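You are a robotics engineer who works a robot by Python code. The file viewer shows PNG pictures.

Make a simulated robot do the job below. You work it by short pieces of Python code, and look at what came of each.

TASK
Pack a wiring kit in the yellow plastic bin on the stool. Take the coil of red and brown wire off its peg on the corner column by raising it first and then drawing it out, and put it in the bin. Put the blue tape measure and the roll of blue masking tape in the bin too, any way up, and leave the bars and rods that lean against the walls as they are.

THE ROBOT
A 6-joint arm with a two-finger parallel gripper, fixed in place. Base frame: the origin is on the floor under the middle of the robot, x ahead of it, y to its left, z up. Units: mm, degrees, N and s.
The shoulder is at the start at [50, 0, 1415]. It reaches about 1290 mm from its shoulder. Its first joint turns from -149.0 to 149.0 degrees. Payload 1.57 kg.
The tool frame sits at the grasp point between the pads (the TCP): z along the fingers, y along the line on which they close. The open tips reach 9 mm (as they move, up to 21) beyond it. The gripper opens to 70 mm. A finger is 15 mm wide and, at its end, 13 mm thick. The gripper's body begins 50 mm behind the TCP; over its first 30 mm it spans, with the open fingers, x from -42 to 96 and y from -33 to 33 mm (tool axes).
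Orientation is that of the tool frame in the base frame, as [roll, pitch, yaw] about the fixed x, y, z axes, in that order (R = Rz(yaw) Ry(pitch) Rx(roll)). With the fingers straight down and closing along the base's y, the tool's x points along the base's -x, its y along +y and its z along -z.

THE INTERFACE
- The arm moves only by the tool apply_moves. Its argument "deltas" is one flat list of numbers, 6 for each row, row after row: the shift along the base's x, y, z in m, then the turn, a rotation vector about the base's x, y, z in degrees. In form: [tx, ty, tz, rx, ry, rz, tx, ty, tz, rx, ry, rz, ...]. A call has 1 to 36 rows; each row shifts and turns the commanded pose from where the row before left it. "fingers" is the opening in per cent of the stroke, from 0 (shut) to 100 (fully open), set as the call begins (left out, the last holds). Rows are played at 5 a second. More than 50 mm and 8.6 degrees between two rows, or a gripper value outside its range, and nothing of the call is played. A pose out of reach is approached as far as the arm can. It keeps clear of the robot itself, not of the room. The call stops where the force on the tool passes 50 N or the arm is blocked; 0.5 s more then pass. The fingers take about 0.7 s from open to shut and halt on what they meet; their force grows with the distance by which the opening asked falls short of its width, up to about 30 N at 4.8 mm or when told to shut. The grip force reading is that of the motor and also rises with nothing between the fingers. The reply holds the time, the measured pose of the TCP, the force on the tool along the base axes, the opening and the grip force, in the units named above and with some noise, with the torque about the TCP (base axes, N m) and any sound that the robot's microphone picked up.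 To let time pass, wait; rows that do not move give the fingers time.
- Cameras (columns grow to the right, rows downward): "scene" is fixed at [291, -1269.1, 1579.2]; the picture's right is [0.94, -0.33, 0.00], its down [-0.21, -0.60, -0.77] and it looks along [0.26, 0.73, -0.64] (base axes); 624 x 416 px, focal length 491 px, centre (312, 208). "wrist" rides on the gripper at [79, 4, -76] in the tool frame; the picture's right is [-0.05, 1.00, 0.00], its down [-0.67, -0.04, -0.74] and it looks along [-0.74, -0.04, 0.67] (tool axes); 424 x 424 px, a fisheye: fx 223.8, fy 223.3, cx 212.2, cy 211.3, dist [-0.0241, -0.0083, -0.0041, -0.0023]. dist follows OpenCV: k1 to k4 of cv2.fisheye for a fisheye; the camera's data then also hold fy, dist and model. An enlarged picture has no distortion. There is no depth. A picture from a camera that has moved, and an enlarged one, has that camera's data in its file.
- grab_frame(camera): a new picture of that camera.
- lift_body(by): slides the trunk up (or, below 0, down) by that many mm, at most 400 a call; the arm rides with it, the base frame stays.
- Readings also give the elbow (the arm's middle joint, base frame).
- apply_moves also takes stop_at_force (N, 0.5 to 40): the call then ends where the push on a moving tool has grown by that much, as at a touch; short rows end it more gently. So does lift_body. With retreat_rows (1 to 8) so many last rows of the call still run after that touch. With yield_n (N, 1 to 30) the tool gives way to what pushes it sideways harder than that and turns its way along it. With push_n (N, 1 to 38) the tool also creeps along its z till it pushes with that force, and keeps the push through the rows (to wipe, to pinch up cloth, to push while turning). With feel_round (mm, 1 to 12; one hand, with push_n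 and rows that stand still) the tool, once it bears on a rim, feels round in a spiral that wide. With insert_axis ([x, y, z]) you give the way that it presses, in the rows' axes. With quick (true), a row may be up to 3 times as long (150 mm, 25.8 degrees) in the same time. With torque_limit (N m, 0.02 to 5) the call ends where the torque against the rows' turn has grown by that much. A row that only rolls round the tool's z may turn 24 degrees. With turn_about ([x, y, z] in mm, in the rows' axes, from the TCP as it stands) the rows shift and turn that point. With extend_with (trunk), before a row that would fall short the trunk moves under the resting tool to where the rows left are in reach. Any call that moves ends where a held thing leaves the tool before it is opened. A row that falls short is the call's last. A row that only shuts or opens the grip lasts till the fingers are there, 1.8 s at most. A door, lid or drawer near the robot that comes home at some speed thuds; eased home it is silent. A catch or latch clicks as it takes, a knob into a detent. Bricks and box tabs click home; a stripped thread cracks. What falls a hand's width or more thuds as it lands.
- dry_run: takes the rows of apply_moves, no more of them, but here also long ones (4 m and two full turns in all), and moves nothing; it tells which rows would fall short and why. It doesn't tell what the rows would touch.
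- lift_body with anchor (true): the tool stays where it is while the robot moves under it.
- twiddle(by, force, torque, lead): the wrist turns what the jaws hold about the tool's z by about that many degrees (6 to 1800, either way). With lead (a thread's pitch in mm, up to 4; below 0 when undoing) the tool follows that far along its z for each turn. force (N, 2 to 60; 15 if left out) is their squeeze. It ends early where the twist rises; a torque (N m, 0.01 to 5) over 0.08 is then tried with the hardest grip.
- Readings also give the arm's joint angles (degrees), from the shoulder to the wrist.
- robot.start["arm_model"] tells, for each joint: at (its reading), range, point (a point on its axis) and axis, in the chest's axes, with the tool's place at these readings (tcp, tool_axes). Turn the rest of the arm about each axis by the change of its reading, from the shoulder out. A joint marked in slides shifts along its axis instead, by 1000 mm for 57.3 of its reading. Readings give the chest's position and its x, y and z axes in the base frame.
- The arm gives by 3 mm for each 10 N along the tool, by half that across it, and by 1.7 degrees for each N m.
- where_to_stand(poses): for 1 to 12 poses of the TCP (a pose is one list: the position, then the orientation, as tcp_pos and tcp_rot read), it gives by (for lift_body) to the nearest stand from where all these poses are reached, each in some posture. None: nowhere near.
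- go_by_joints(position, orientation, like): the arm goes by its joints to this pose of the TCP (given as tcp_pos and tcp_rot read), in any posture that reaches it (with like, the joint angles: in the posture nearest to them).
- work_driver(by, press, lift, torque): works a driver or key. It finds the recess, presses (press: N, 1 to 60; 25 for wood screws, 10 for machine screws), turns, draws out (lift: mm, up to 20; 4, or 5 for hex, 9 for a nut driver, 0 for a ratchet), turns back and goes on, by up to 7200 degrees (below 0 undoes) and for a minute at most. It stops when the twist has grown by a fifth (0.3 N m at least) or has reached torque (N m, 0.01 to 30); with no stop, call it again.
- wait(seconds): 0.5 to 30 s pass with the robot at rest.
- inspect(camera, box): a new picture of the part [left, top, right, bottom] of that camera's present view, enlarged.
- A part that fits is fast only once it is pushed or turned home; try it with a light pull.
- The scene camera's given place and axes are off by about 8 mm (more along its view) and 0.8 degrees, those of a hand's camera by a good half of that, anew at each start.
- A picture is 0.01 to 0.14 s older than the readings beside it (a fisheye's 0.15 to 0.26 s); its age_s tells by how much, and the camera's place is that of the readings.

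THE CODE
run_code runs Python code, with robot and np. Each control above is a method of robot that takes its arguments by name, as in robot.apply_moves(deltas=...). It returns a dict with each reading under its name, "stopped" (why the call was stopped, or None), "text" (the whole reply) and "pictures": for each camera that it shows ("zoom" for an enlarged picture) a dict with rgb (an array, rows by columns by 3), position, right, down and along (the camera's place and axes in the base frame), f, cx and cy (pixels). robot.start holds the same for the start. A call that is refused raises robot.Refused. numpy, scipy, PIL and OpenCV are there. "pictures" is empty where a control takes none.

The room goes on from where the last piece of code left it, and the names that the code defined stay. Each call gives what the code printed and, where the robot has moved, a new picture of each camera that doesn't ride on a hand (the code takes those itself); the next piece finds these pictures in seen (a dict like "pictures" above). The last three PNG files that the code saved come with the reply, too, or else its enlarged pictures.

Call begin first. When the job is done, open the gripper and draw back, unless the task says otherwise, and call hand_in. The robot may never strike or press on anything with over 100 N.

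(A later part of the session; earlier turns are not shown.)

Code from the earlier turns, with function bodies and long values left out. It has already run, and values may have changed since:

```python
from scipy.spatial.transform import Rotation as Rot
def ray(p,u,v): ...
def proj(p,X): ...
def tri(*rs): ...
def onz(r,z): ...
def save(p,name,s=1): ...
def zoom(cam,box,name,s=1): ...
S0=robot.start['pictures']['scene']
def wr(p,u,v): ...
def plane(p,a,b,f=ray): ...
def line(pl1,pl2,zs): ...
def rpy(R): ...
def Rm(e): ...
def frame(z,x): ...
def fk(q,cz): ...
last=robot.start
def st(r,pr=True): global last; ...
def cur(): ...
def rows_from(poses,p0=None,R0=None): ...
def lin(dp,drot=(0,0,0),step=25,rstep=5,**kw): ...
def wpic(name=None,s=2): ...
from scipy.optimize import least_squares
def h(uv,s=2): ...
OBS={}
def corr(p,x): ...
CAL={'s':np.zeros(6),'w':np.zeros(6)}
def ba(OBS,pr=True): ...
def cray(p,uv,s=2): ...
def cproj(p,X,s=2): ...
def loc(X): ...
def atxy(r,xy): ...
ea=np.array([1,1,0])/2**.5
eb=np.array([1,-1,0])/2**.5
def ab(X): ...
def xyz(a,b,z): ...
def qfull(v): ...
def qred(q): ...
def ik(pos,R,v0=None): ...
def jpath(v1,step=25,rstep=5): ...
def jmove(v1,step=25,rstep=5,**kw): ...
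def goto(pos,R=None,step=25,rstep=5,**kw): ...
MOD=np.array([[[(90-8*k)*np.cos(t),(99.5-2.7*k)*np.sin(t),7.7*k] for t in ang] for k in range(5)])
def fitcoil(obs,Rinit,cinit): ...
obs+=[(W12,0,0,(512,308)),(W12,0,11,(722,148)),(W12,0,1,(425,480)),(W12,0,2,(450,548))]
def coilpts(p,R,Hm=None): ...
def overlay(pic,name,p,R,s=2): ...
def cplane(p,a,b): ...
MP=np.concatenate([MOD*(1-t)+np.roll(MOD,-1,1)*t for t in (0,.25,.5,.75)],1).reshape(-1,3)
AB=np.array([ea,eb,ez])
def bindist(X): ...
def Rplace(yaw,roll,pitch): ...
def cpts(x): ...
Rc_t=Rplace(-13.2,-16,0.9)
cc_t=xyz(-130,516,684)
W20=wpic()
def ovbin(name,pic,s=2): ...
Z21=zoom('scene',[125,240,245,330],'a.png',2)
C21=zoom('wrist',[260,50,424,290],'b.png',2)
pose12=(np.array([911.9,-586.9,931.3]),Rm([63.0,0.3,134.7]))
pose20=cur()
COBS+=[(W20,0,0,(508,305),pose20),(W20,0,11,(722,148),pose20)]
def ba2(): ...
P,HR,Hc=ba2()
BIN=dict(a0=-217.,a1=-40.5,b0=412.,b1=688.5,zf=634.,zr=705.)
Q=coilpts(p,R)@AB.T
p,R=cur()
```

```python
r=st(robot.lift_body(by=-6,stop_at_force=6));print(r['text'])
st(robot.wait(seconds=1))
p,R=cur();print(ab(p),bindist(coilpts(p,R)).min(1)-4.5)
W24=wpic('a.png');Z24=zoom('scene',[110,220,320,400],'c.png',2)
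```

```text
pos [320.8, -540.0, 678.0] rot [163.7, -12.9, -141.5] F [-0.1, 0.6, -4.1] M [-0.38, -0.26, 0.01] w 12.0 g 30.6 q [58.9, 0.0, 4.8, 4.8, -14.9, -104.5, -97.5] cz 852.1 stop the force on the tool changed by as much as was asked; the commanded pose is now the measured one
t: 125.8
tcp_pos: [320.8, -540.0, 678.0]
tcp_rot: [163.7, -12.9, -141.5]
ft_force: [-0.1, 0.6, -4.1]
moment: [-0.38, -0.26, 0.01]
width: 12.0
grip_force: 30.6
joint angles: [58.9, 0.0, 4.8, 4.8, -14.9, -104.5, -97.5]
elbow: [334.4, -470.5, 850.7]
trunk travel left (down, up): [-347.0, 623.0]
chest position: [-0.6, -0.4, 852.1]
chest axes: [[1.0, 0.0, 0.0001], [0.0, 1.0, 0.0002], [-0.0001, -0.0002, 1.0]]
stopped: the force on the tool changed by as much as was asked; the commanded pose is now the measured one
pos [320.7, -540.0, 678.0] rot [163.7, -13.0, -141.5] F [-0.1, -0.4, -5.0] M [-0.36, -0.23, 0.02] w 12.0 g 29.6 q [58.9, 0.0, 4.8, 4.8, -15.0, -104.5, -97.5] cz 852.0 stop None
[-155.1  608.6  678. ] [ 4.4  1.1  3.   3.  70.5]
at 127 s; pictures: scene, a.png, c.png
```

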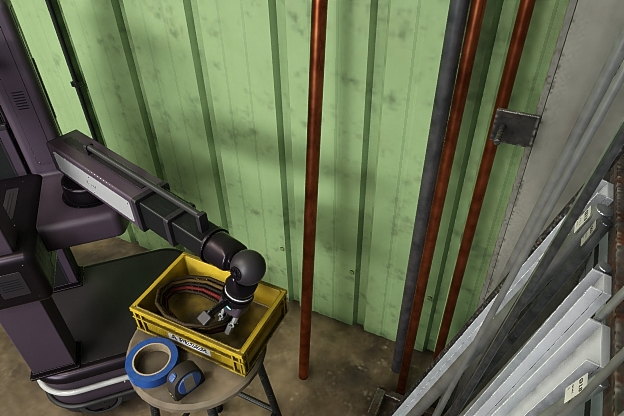

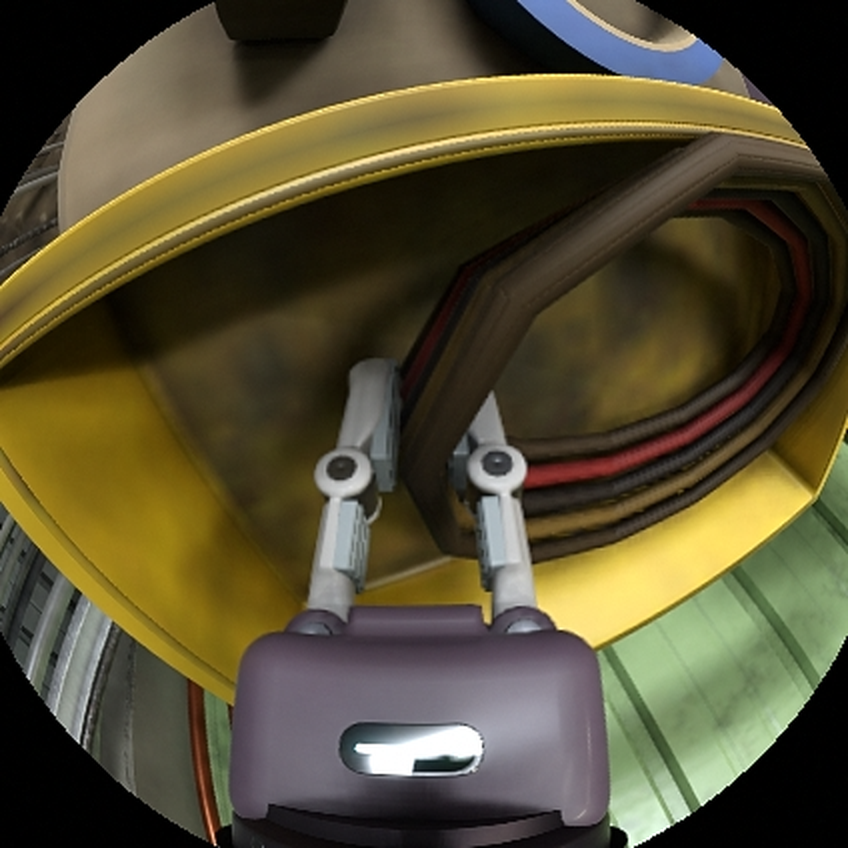

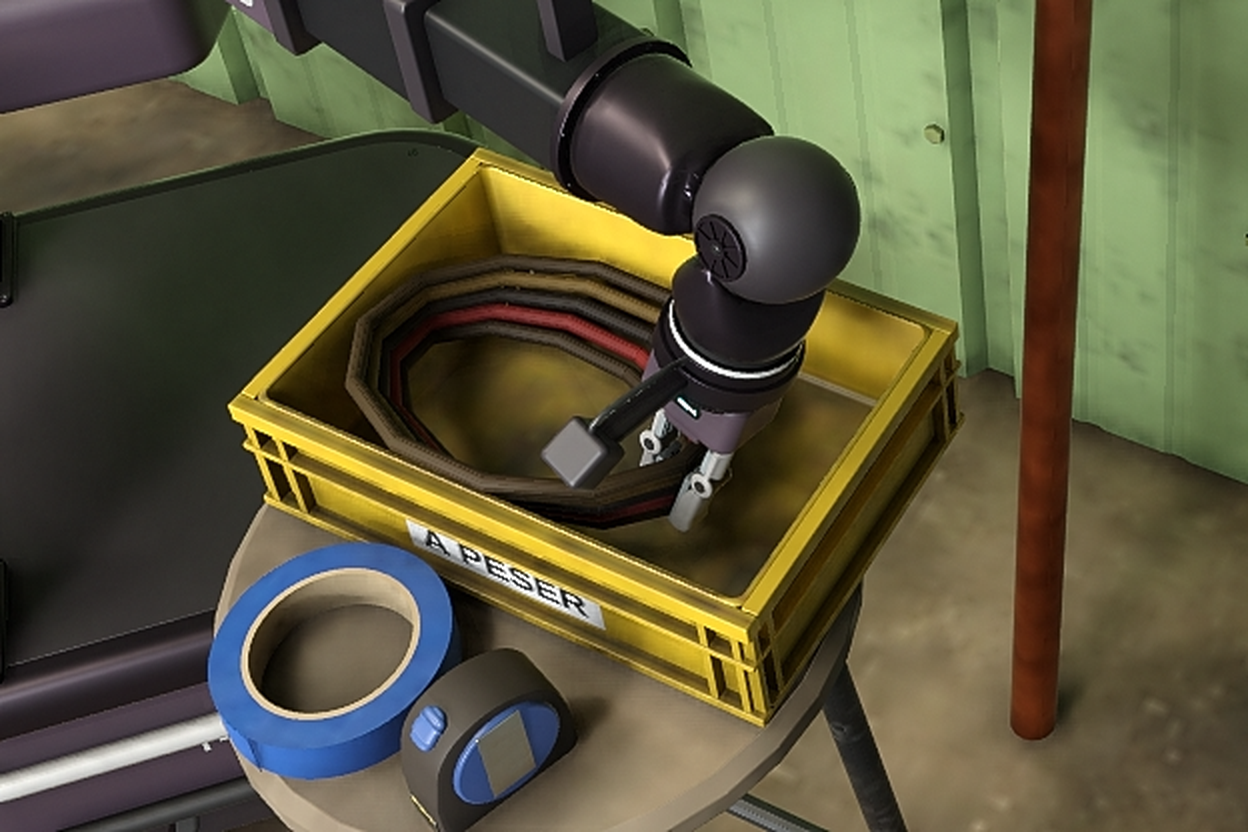

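```python
st(robot.lift_body(by=-2))
st(robot.wait(seconds=1))
if last['ft_force'][2]<-3:
    st(robot.lift_body(by=-2));st(robot.wait(seconds=1))
p,R=cur();print(ab(p),bindist(coilpts(p,R)).min(1)-4.5,ab(np.array(last['ft_force'])),ab(np.array(last['moment'])*100))
```

```text
pos [320.8, -540.6, 677.3] rot [163.5, -13.2, -141.5] F [0.3, -0.5, -2.5] M [-0.36, -0.13, -0.01] w 12.0 g 29.6 q [58.9, 0.0, 4.9, 4.9, -15.2, -104.7, -97.5] cz 851.4 stop None
pos [320.8, -540.6, 677.3] rot [163.5, -13.2, -141.5] F [-0.7, 0.7, -3.0] M [-0.43, -0.09, -0.03] w 12.0 g 29.8 q [58.9, 0.0, 4.9, 4.9, -15.2, -104.6, -97.5] cz 851.4 stop None
[-155.4  609.1  677.3] [ 3.8  0.9  3.4  3.6 70. ] [ 0. -1. -3.] [-36.8 -24.   -3. ]
at 129 s; pictures: scene
```

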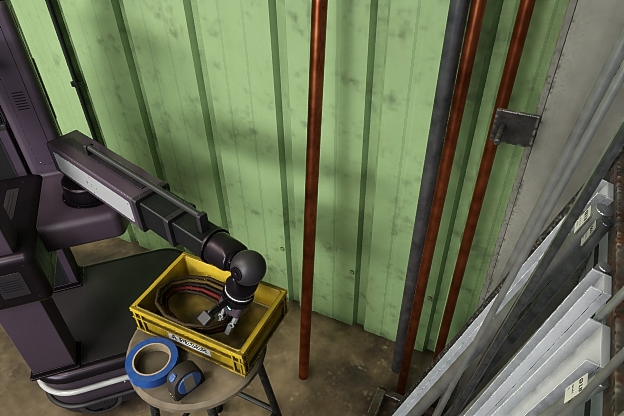

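```python
st(robot.lift_body(by=-2));st(robot.wait(seconds=1))
st(robot.apply_moves(deltas=[0]*6*3,fingers=24))
st(robot.apply_moves(deltas=[0]*6*3,fingers=42))
st(robot.wait(seconds=1));print(last['text'])
W25=wpic('a.png');Z25=zoom('scene',[110,220,320,400],'c.png',2)
```

```text
pos [320.7, -538.0, 675.4] rot [163.1, -13.7, -141.3] F [-0.5, 0.2, 0.6] M [-0.38, 0.2, 0.0] w 11.6 g 30.0 q [58.7, 0.0, 4.9, 4.9, -15.7, -105.0, -97.5] cz 847.6 stop None
pos [320.6, -538.1, 675.3] rot [163.1, -13.6, -141.4] F [-0.1, 0.5, -0.2] M [-0.41, 0.12, 0.01] w 11.6 g 30.1 q [58.7, 0.0, 4.9, 4.9, -15.6, -104.9, -97.4] cz 847.7 stop None
pos [321.0, -539.5, 673.5] rot [163.5, -13.1, -141.5] F [-0.1, -0.6, 0.2] M [-0.02, -0.01, -0.02] w 16.2 g 0.1 q [58.9, 0.0, 4.8, 4.8, -15.1, -104.7, -97.5] cz 846.4 stop None
pos [320.9, -539.5, 673.5] rot [163.5, -13.1, -141.5] F [-0.8, 0.3, -1.4] M [0.02, -0.02, 0.01] w 29.7 g 0.1 q [58.9, 0.0, 4.8, 4.8, -15.0, -104.6, -97.6] cz 846.4 stop None
pos [320.9, -539.5, 673.5] rot [163.5, -13.1, -141.5] F [-0.2, -0.5, -0.4] M [0.0, -0.01, 0.03] w 29.7 g 0.1 q [58.9, 0.0, 4.8, 4.8, -15.0, -104.6, -97.6] cz 846.4 stop None
t: 133.9
tcp_pos: [320.9, -539.5, 673.5]
tcp_rot: [163.5, -13.1, -141.5]
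ft_force: [-0.2, -0.5, -0.4]
mean force: [-0.1, 0.21, 0.03]
moment: [0.0, -0.01, 0.03]
width: 29.7
grip_force: 0.1
joint angles: [58.9, 0.0, 4.8, 4.8, -15.0, -104.6, -97.6]
elbow: [329.4, -470.1, 848.6]
trunk travel left (down, up): [-343.0, 627.0]
chest position: [0.7, 0.5, 846.4]
chest axes: [[1.0, 0.0, 0.0001], [0.0, 1.0, 0.0], [-0.0001, 0.0, 1.0]]
at 134 s; pictures: scene, a.png, c.png
```

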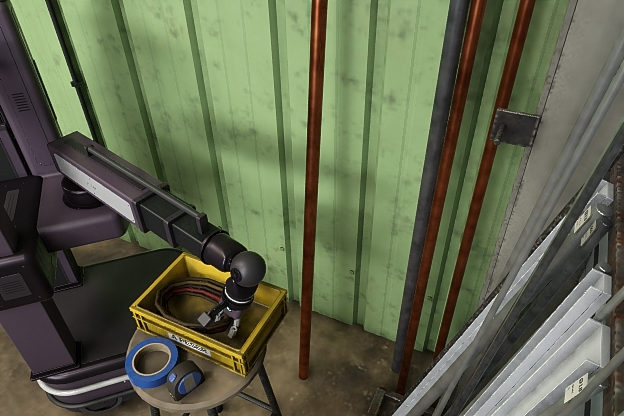

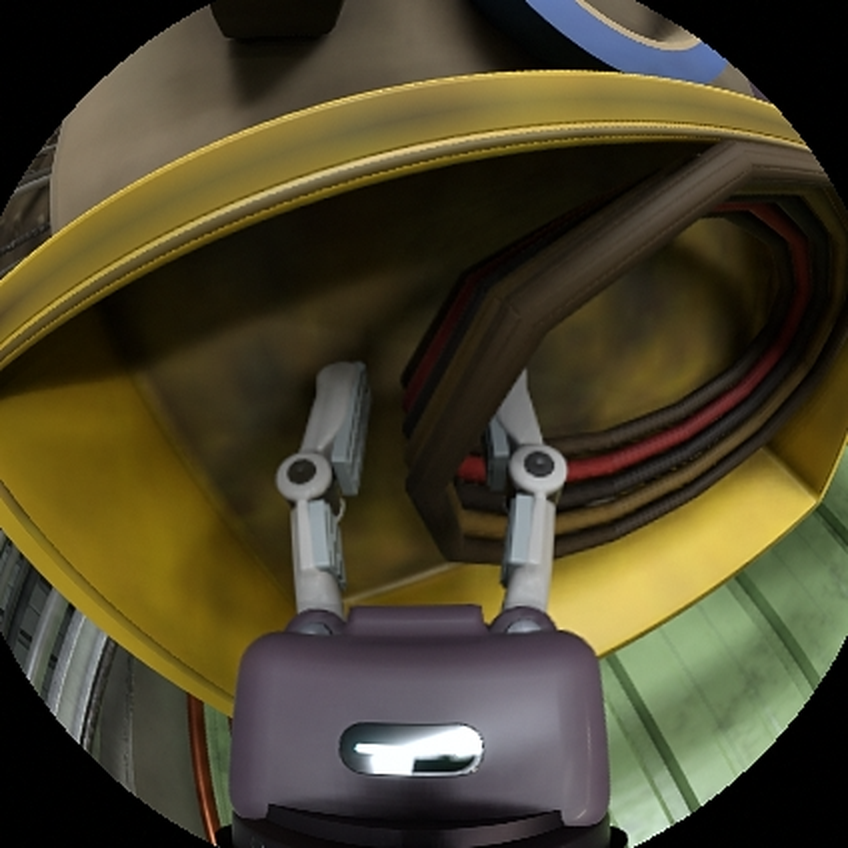

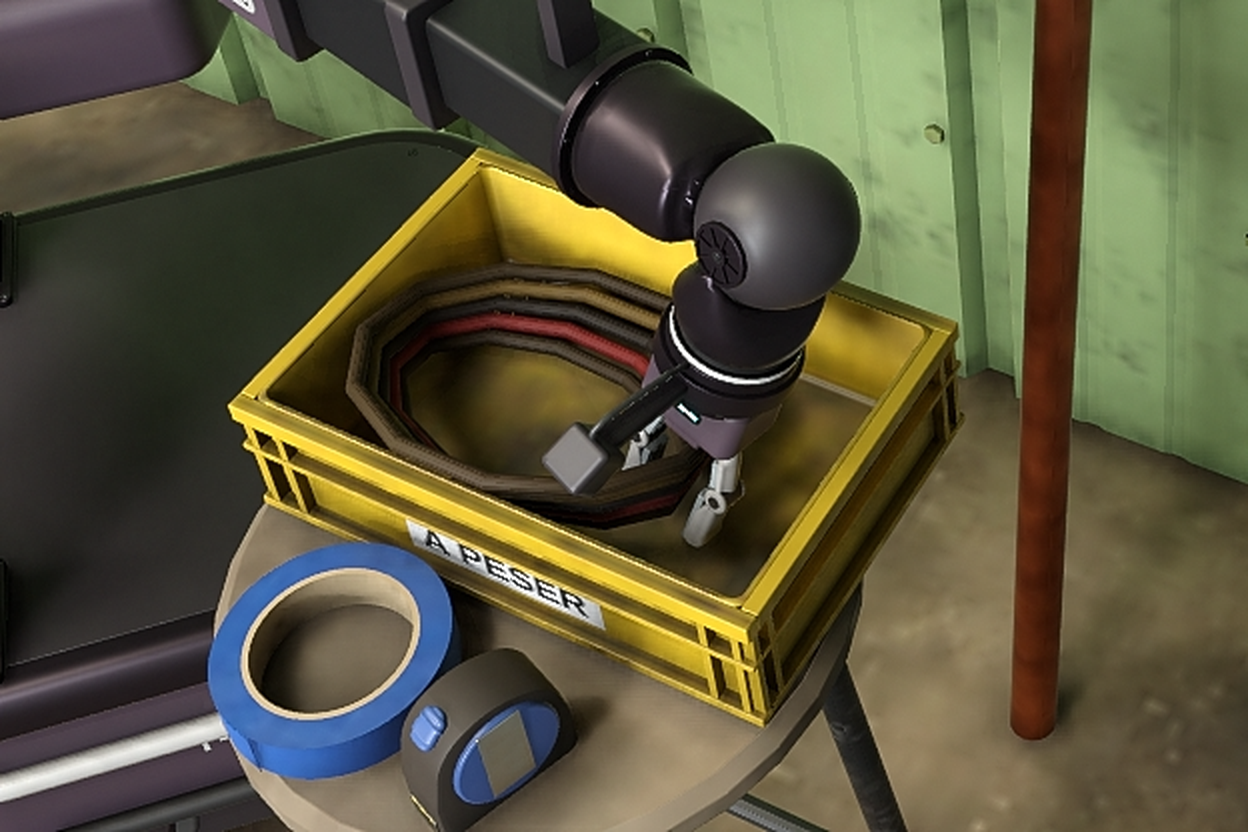

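```python
st(robot.apply_moves(deltas=[0]*6*2,fingers=55))
p,R=cur();goto(p+8*eb,R,step=4,stop_at_force=4)
st(robot.lift_body(by=25,stop_at_force=4))
p,R=cur();goto(p+6*eb,R,step=4,stop_at_force=4)
st(robot.lift_body(by=40,stop_at_force=4))
st(robot.lift_body(by=110))
Rdown=lambda xdir: frame([0,0,-1],xdir)
goto(xyz(-200,580,0),Rdown(-ea),step=15,rstep=3,fingers=100)
W26=wpic('a.png');Z26=zoom('scene',[110,220,320,420-4],'c.png',2)
```

```text
pos [320.8, -539.6, 673.4] rot [163.5, -13.0, -141.4] F [0.2, 0.0, -0.1] M [-0.03, 0.02, 0.01] w 38.6 g 0.2 q [58.9, 0.0, 4.8, 4.8, -15.0, -104.6, -97.6] cz 846.4 stop None
pos [325.8, -545.0, 674.6] rot [163.5, -13.0, -141.5] F [0.1, 0.2, -0.2] M [-0.05, -0.02, -0.02] w 38.6 g 0.0 q [58.7, 0.0, 5.1, 5.1, -15.0, -104.7, -97.3] cz 848.0 stop None
ab [-155.   615.7  674.6]
pos [325.2, -545.0, 699.4] rot [163.5, -13.0, -141.5] F [-0.1, -0.5, 0.5] M [0.0, 0.01, 0.0] w 38.6 g 0.1 q [58.7, 0.0, 5.1, 5.1, -15.0, -104.7, -97.4] cz 873.3 stop None
pos [331.3, -549.4, 699.6] rot [163.5, -13.0, -141.5] F [-0.6, 0.3, 0.5] M [0.03, 0.01, 0.0] w 38.6 g 0.1 q [58.6, 0.0, 5.2, 5.2, -14.9, -104.7, -97.2] cz 873.2 stop None
ab [-154.2  622.7  699.6]
pos [331.0, -550.0, 738.5] rot [163.5, -13.0, -141.5] F [0.2, 0.1, -0.3] M [0.03, 0.0, 0.0] w 38.6 g 0.0 q [58.6, 0.0, 5.2, 5.2, -15.0, -104.7, -97.3] cz 912.3 stop None
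pos [331.0, -550.8, 848.3] rot [163.5, -13.0, -141.5] F [-0.4, 0.7, 0.3] M [0.01, -0.01, 0.0] w 38.6 g 0.0 q [58.6, 0.0, 5.3, 5.3, -14.9, -104.7, -97.2] cz 1021.8 stop None
pos [269.4, -550.0, 837.4] rot [-180.0, -0.1, -135.1] F [0.0, -0.2, 0.2] M [0.0, 0.02, -0.02] w 69.5 g 0.1 q [68.3, 0.0, 3.2, 3.2, -0.1, -89.9, -113.2] cz 1024.2 stop None
ab [-198.4  579.4  837.4]
at 147 s; pictures: scene, a.png, c.png
```

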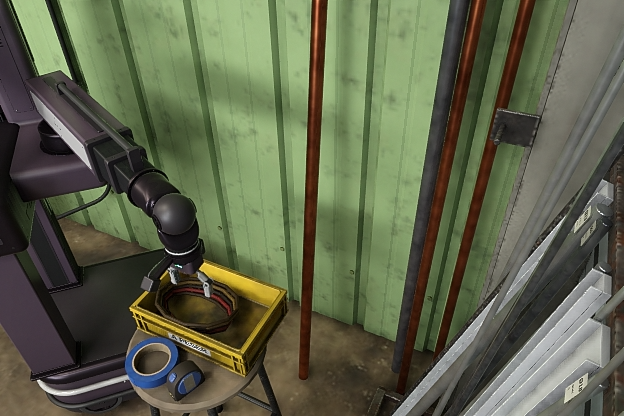

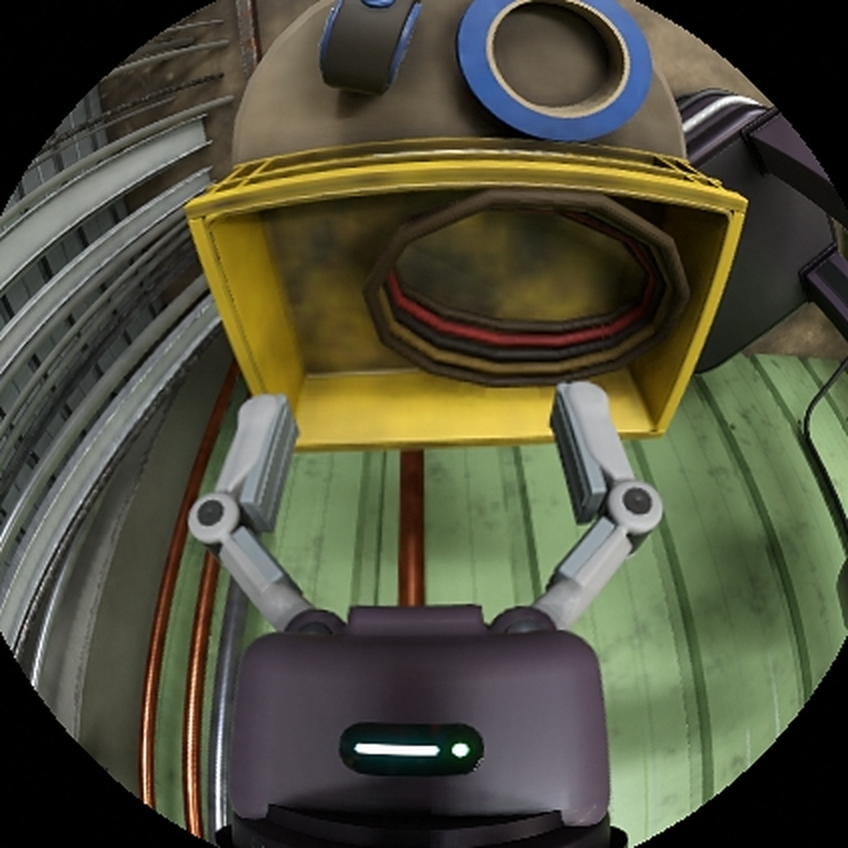

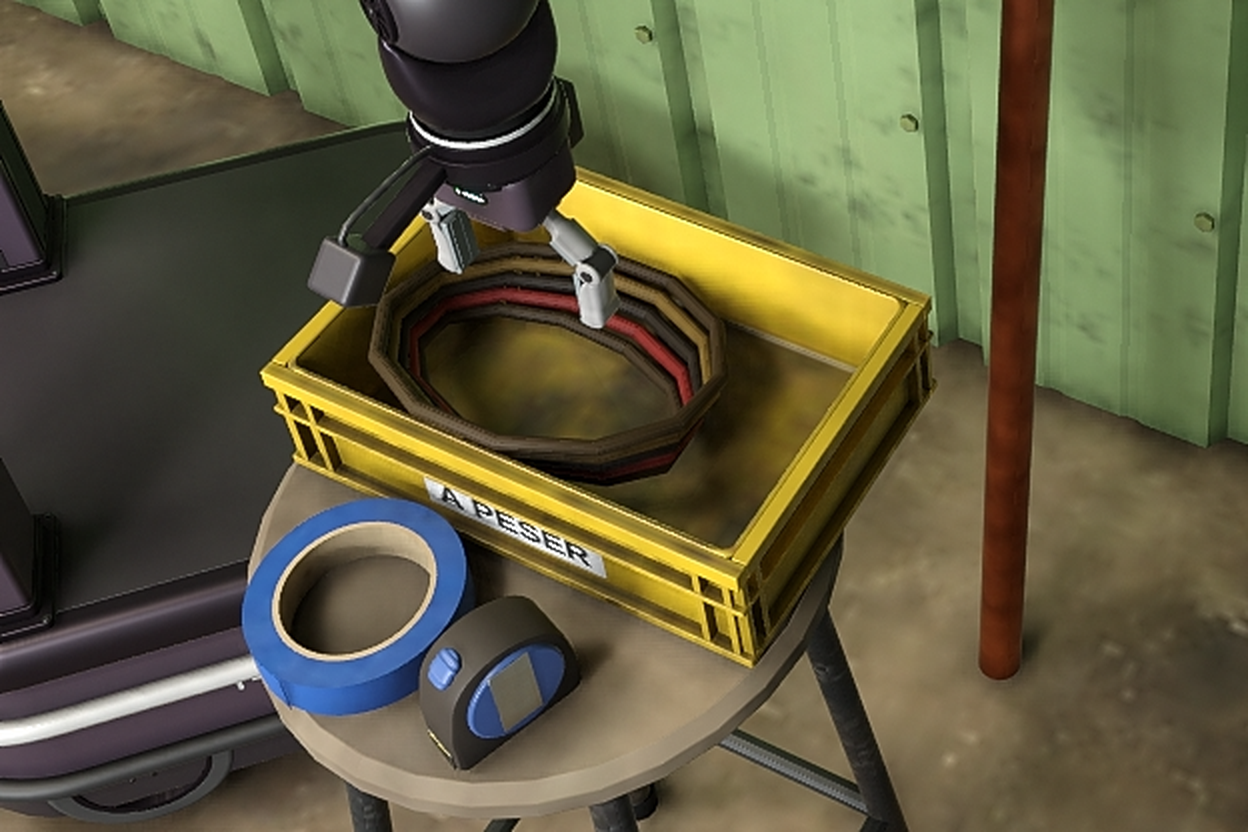

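```python
goto(xyz(-330,600,0),Rdown(-ea),step=20)
W27=wpic('a.png')
C27=zoom('wrist',[150,20,330,170],'b.png',2)
Z27=zoom('scene',[115,325,215,410],'c.png',2)
```

```text
pos [191.3, -658.1, 836.2] rot [-180.0, 0.0, -135.1] F [0.1, -0.3, -1.5] M [0.03, -0.02, 0.0] w 69.5 g 0.0 q [77.9, 0.0, 5.5, 5.5, -0.1, -90.0, -122.9] cz 1024.2 stop None
ab [-330.1  600.6  836.2]
at 149 s; pictures: scene, a.png, b.png, c.png
```

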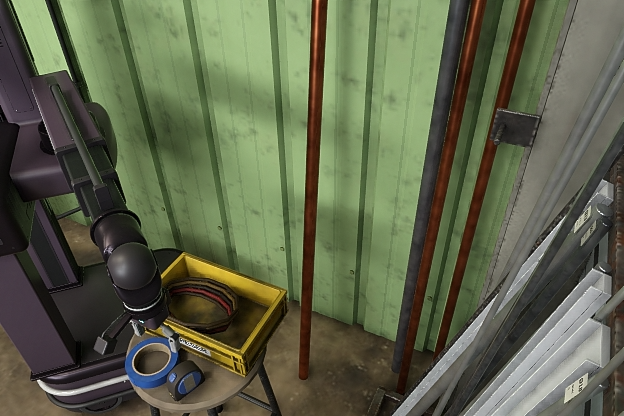

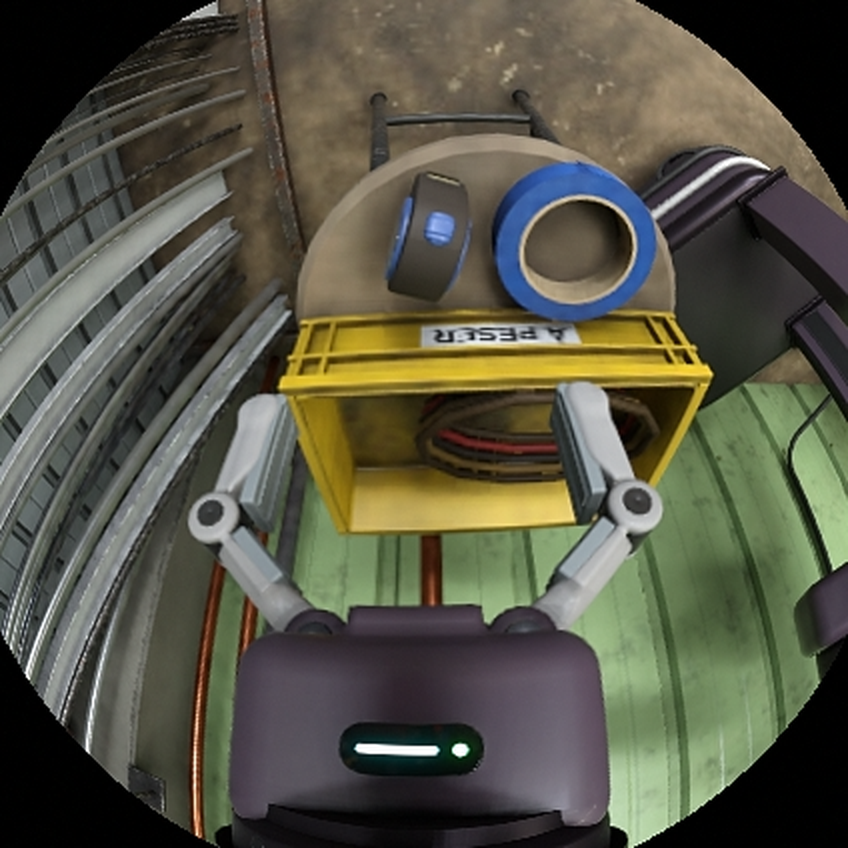

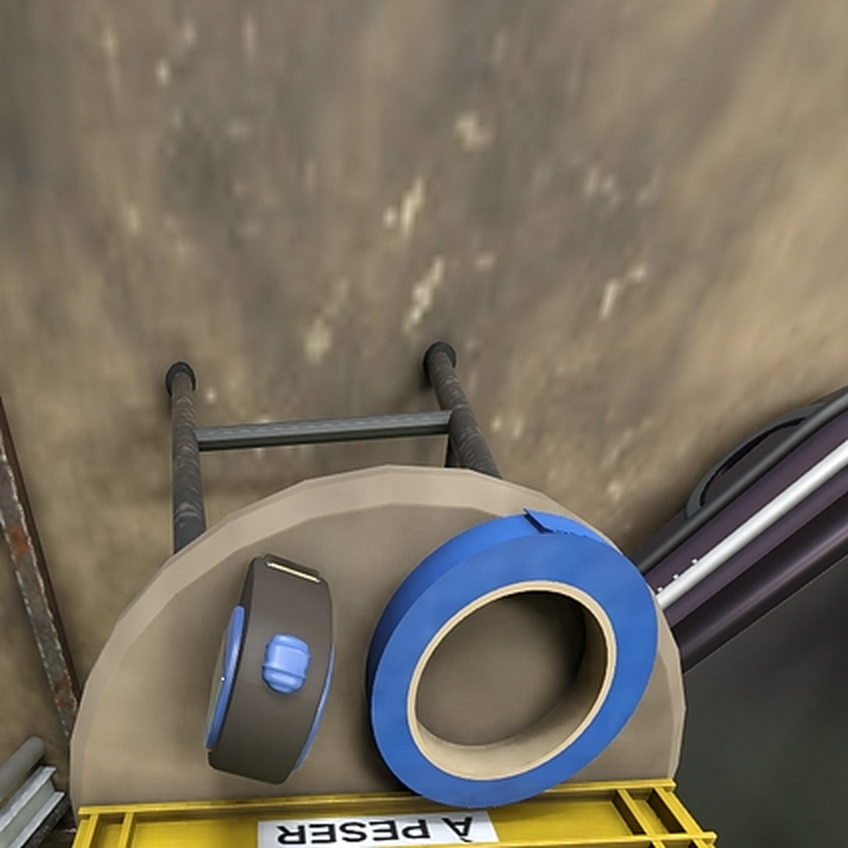

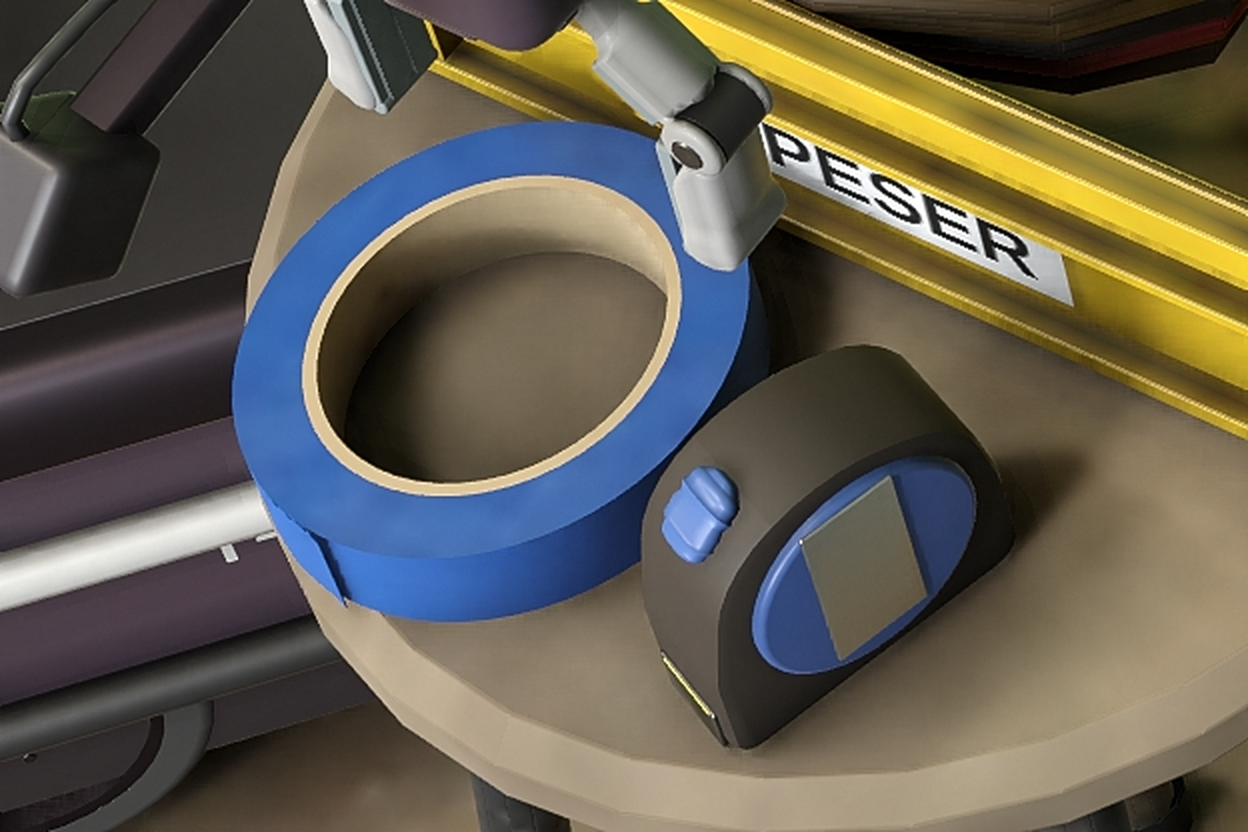

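```python
T={}
for n,a,b in [('button',(700,512),(287,663)),('clip',(801,541),(222,679)),('hookL',(664,655),(320,579)),('hookR',(713,717),(268,564)),('flap',(346,603),(524,510)),('flaptop',(325,540),(545,527))]:
    X,e=tri(cray(Z27,a),cray(C27,b));T[n]=X;print(n,ab(X),e)
for z in (628,632):print([ab(onz(cray(Z27,uv),z)) for uv in [(742,748),(1008,552)]])
def circfit(obs,x0):
    def res(x):
        out=[]
        for p_,uv,k in obs:
            X=onz(cray(p_,uv),x[2]);out.append(np.hypot(X[0]-x[0],X[1]-x[1])-x[3+k])
        return out
    s=least_squares(res,x0);print(ab(s.x[:3]),s.x[3:],np.array(s.fun));return s.x
ob=[(Z27,uv,0) for uv in [(233,395),(300,522),(430,557),(600,502),(725,375),(560,123),(400,160),(290,255)]]+[(Z27,uv,1) for uv in [(317,385),(450,483),(600,410),(667,290),(540,187),(400,228)]]
ob+=[(C27,uv,0) for uv in [(371,705),(400,775),(475,807),(600,750),(658,630),(560,532),(430,585)]]+[(C27,uv,1) for uv in [(415,705),(475,773),(570,730),(608,645),(540,590),(450,628)]]
RX=circfit(ob,[160,-565,655,55,38])
# coil as it lies
ob=[(Z26,0,i,uv) for i,uv in {0:(590,445),11:(490,440),10:(410,405),9:(375,352),8:(385,297),7:(435,260),6:(515,245),5:(598,252),4:(670,280),3:(718,323),2:(720,375),1:(675,422)}.items()]
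ob+=[(W26,0,i,uv) for i,uv in {0:(405,232),11:(485,200),10:(593,200),9:(665,240),8:(685,297),1:(372,288),2:(385,340),3:(428,368),4:(490,382)}.items()]
Rcb,ccb=fitcoil(ob,Rc_t,cc_t);CP=MP@Rcb.T+ccb;Q=CP@AB.T;print(ab(ccb),Q.min(0)-4.5,Q.max(0)+4.5,Q.mean(0),np.degrees(np.arccos(-Rcb[2,2])))
```

```text
button [-320.7  592.4  688.4] [0.0, 0.0]
clip [-316.6  615.   687.7] [0.3, 0.3]
hookL [-330.   578.   637.6] [0.1, 0.1]
hookR [-337.2  597.5  639.4] [0.5, 0.5]
flap [-345.8  502.4  628.2] [0.5, 0.5]
flaptop [-344.9  501.4  649.8] [0.3, 0.3]
[array([-336.4,  601.4,  628. ]), array([-274.2,  625.4,  628. ])]
[array([-337.9,  603.5,  632. ]), array([-276. ,  627.4,  632. ])]
[-290.3  502.7  655. ] [55.1 37.3] [ 0.1  0.4  0.7 -0.1  0.7 -0.   0.6 -0.7  0.3  0.8 -1.9  0.8  0.3  1.2
  0.1 -1.1  0.6 -0.7 -0.1 -0.4 -0.1 -0.1  0.6 -1.8  0.2 -0.5  0.1]
rms 1.2805696096554309
[-131.3  514.9  685.6] [-219.4  413.4  634.7] [-43.1 616.3 716.6] [-135.8  514.4  670.9] 17.23001429196466
at 149 s; pictures: none, as the robot has not moved
```

```python
p,R=cur()
def intool(pic,uv,x=7.5):
    o,d=cray(pic,uv);o=R.T@(o-p);d=R.T@d;return o+d*(x-o[0])/d[0]
for n,uv in [('pivL',(210,513)),('pivLout',(188,517)),('pivR',(636,500)),('pivRout',(663,505)),('tipLin',(283,397)),('tipLout',(242,405)),('tipRin',(563,385)),('tipRout',(605,392)),('padbaseL',(258,505)),('padbaseR',(590,492))]: print(n,intool(W27,uv))
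def boxd(X,c,hs):
    q=np.abs(X-c)-hs;return np.linalg.norm(np.maximum(q,0),axis=-1)+np.minimum(q.max(-1),0)
CPd=np.concatenate([MOD*(1-t)+np.roll(MOD,-1,1)*t for t in np.arange(0,1,.1)],1).reshape(-1,3)@Rcb.T+ccb
CQ=CPd@AB.T
w=46
boxes=[((0,0,667),(36,19.5,33)),((0,0,678),(8,w/2+14,18)),((0,0,703),(8,w/2+23,14))]
res=[]
for yaw in range(0,180,10):
    c,s_=np.cos(np.radians(yaw)),np.sin(np.radians(yaw));M=np.array([[c,s_,0],[-s_,c,0],[0,0,1]])
    best=(-99,)
    for a in range(-190,-60,3):
        for b in range(620,675,2):
            L=(CQ-[a,b,0])@M.T;m=1e9
            for cb,hs in boxes:
                m=min(m,boxd(L,np.array(cb),np.array(hs)).min()-4.5)
                ha=abs(c)*hs[0]+abs(s_)*hs[1];hb=abs(s_)*hs[0]+abs(c)*hs[1]
                m=min(m,a-ha-BIN['a0'],BIN['a1']-a-ha,BIN['b1']-b-hb)
            if m>best[0]:best=(round(m,1),a,b)
    print(yaw,best)
```

```text
pivL [  7.5 -46.8 -27. ]
pivLout [  7.5 -52.5 -28.3]
pivR [  7.5  44.6 -26.9]
pivRout [  7.5  50.7 -28.9]
tipLin [  7.5 -36.3   8.2]
tipLout [  7.5 -47.7   6.2]
tipRin [ 7.5 35.4  8.2]
tipRout [ 7.5 46.1  5.3]
padbaseL [  7.5 -35.3 -24.5]
padbaseR [  7.5  34.6 -23.9]
0 (np.float64(2.5), -79, 640)
10 (np.float64(0.9), -82, 640)
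20 (np.float64(-1.5), -82, 644)
30 (np.float64(-1.2), -82, 644)
40 (np.float64(1.4), -82, 646)
50 (np.float64(2.1), -85, 646)
60 (np.float64(1.6), -88, 646)
70 (np.float64(1.4), -88, 646)
80 (np.float64(1.1), -91, 648)
90 (np.float64(0.7), -88, 650)
100 (np.float64(0.4), -88, 648)
110 (np.float64(1.4), -88, 646)
120 (np.float64(3.6), -88, 644)
130 (np.float64(2.4), -91, 646)
140 (np.float64(2.1), -85, 646)
150 (np.float64(0.7), -85, 644)
160 (np.float64(0.2), -82, 642)
170 (np.float64(0.0), -82, 640)
at 149 s; pictures: none, as the robot has not moved
```

```python
w=44
boxes=[((0,0,657),(35,15.5,23)),((0,0,667),(25,19.5,33)),((0,0,686),(8,w/2+13,17)),((0,0,712),(8,w/2+18,11))]
for yaw in list(range(-30,31,10))+[60,90,120]:
    c,s_=np.cos(np.radians(yaw)),np.sin(np.radians(yaw));M=np.array([[c,s_,0],[-s_,c,0],[0,0,1]])
    best=(-99,)
    for a in range(-190,-60,2):
        for b in range(630,670,1):
            L=(CQ[CQ[:,1]>560]-[a,b,0])@M.T;m=1e9
            for cb,hs in boxes:
                m=min(m,boxd(L,np.array(cb),np.array(hs)).min()-4.5)
                ha=abs(c)*hs[0]+abs(s_)*hs[1];hb=abs(s_)*hs[0]+abs(c)*hs[1]
                m=min(m,a-ha-BIN['a0'],BIN['a1']-a-ha,BIN['b1']-b-hb)
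            if m>best[0]:best=(round(m,1),a,b)
    print(yaw,best)
tdir=ea*np.cos(np.radians(21))+eb*np.sin(np.radians(21))
RT=Rdown(-tdir)
goto(xyz(-299.6,601.6,0),RT,step=15,fingers=85)
st(robot.lift_body(by=735-cur()[0][2]))
W28=wpic('a.png');C28=zoom('wrist',[130,60,300,260],'b.png',2)
```

```text
-30 (np.float64(4.1), -84, 645)
-20 (np.float64(3.3), -82, 644)
-10 (np.float64(3.8), -82, 643)
0 (np.float64(5.5), -82, 643)
10 (np.float64(5.7), -84, 642)
20 (np.float64(3.9), -84, 644)
30 (np.float64(2.9), -82, 646)
60 (np.float64(4.6), -172, 645)
90 (np.float64(4.1), -86, 649)
120 (np.float64(5.9), -86, 644)
pos [210.9, -637.9, 835.6] rot [-179.7, 0.1, -155.8] F [0.1, -0.5, 0.5] M [0.02, -0.03, 0.0] w 59.7 g 0.0 q [75.8, 0.0, 5.1, 5.1, 0.0, -89.7, -100.0] cz 1024.2 stop None
ab [-301.9  600.2  835.6]
pos [211.3, -638.8, 735.7] rot [-179.6, 0.0, -155.8] F [0.2, 0.0, -0.8] M [0.0, -0.03, 0.0] w 59.7 g 0.1 q [75.8, 0.0, 5.1, 5.1, 0.0, -89.7, -100.0] cz 922.7 stop None
at 152 s; pictures: scene, a.png, b.png
```

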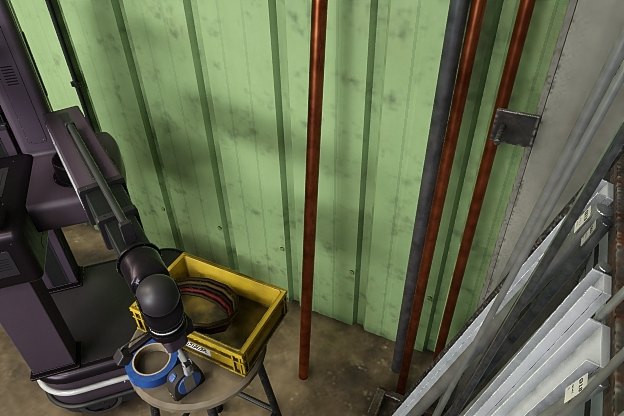

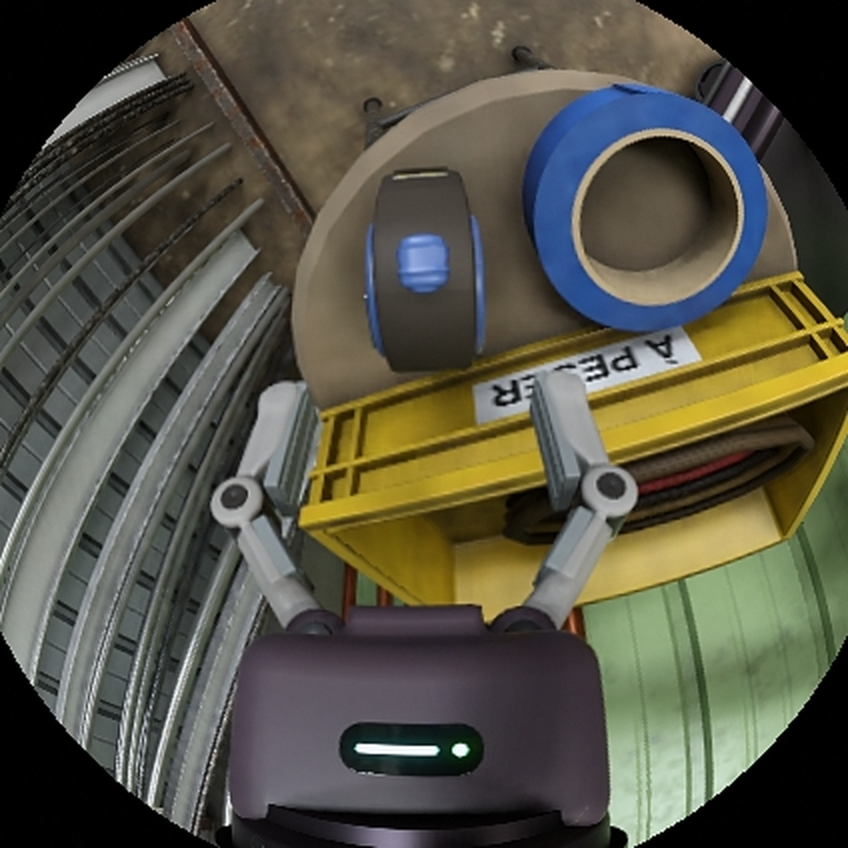

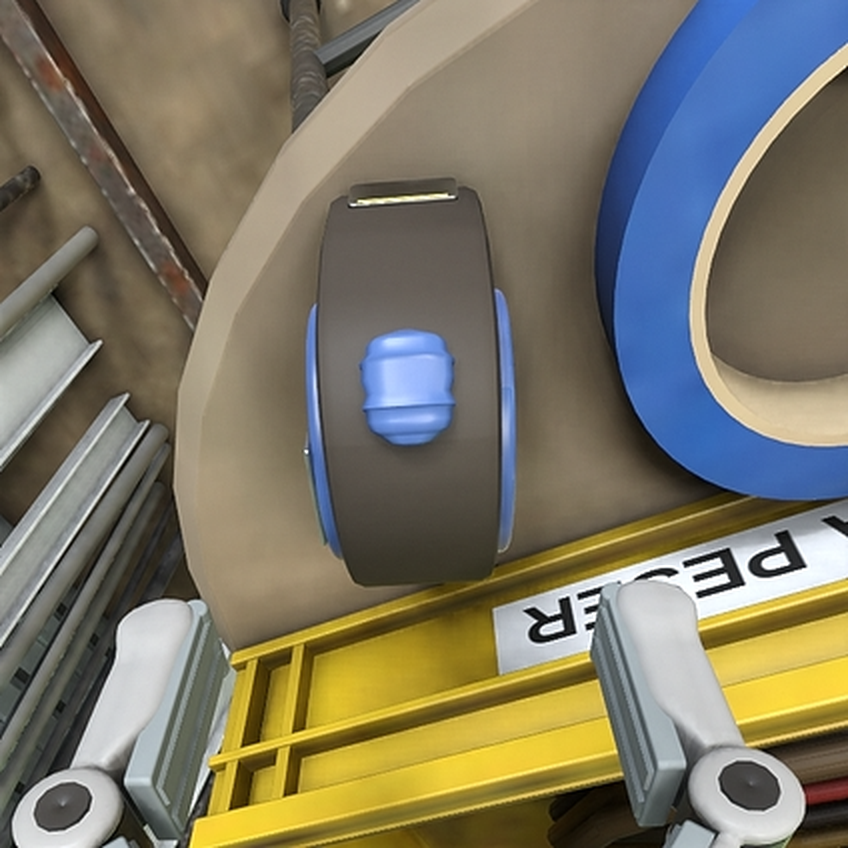

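```python
p,R=cur()
for n,a,b,c_ in [('button',(700,512),(287,663),(408,385)),('clip',(801,541),(222,679),(306,450))]:
    X,e=tri(cray(Z27,a),cray(C27,b),cray(C28,c_));print(n,ab(X),R.T@(X-p),e)
goto(xyz(-299.8,601.2,0),RT,step=5)
st(robot.lift_body(by=683-cur()[0][2],stop_at_force=4))
W29=wpic('a.png')
st(robot.apply_moves(deltas=[0]*6*2,fingers=62))
st(robot.apply_moves(deltas=[0]*6*3,fingers=0))
st(robot.wait(seconds=0.7))
W30=wpic('b.png');Z30=zoom('scene',[115,300,245,410],'c.png',2)
```

```text
button [-320.6  592.   687.4] [20.3  2.3 48.3] [0.2, 0.4, 0.5]
clip [-316.2  614.6  686.4] [  8.3 -17.2  49.4] [0.2, 0.7, 0.6]
pos [213.0, -635.4, 737.1] rot [179.6, 0.0, -155.8] F [-1.0, -0.3, 0.1] M [0.03, -0.01, 0.03] w 59.7 g 0.0 q [75.5, 0.0, 5.1, 5.1, -0.1, -90.4, -99.7] cz 922.7 stop None
ab [-298.7  599.9  737.1]
pos [213.8, -637.0, 682.1] rot [179.6, 0.0, -155.8] F [0.1, 0.6, 0.1] M [0.02, 0.0, -0.03] w 59.7 g 0.1 q [75.5, 0.0, 5.1, 5.1, -0.1, -90.3, -99.7] cz 868.6 stop None
pos [213.7, -637.0, 682.2] rot [179.6, 0.0, -155.8] F [0.5, -0.3, -0.3] M [0.0, -0.01, 0.01] w 43.6 g 0.0 q [75.5, 0.0, 5.1, 5.1, -0.1, -90.3, -99.7] cz 868.7 stop None
pos [213.4, -636.7, 682.3] rot [179.6, 0.0, -155.8] F [-0.5, 1.0, 1.4] M [0.05, 0.0, 0.0] w 31.8 g 29.9 q [75.5, 0.0, 5.1, 5.1, -0.1, -90.4, -99.7] cz 868.7 stop None
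pos [213.5, -636.7, 682.3] rot [179.6, 0.0, -155.8] F [0.2, 0.1, 1.7] M [0.06, 0.02, -0.01] w 31.8 g 30.0 q [75.5, 0.0, 5.1, 5.1, -0.1, -90.4, -99.7] cz 868.7 stop None
at 161 s; pictures: scene, a.png, b.png, c.png
```

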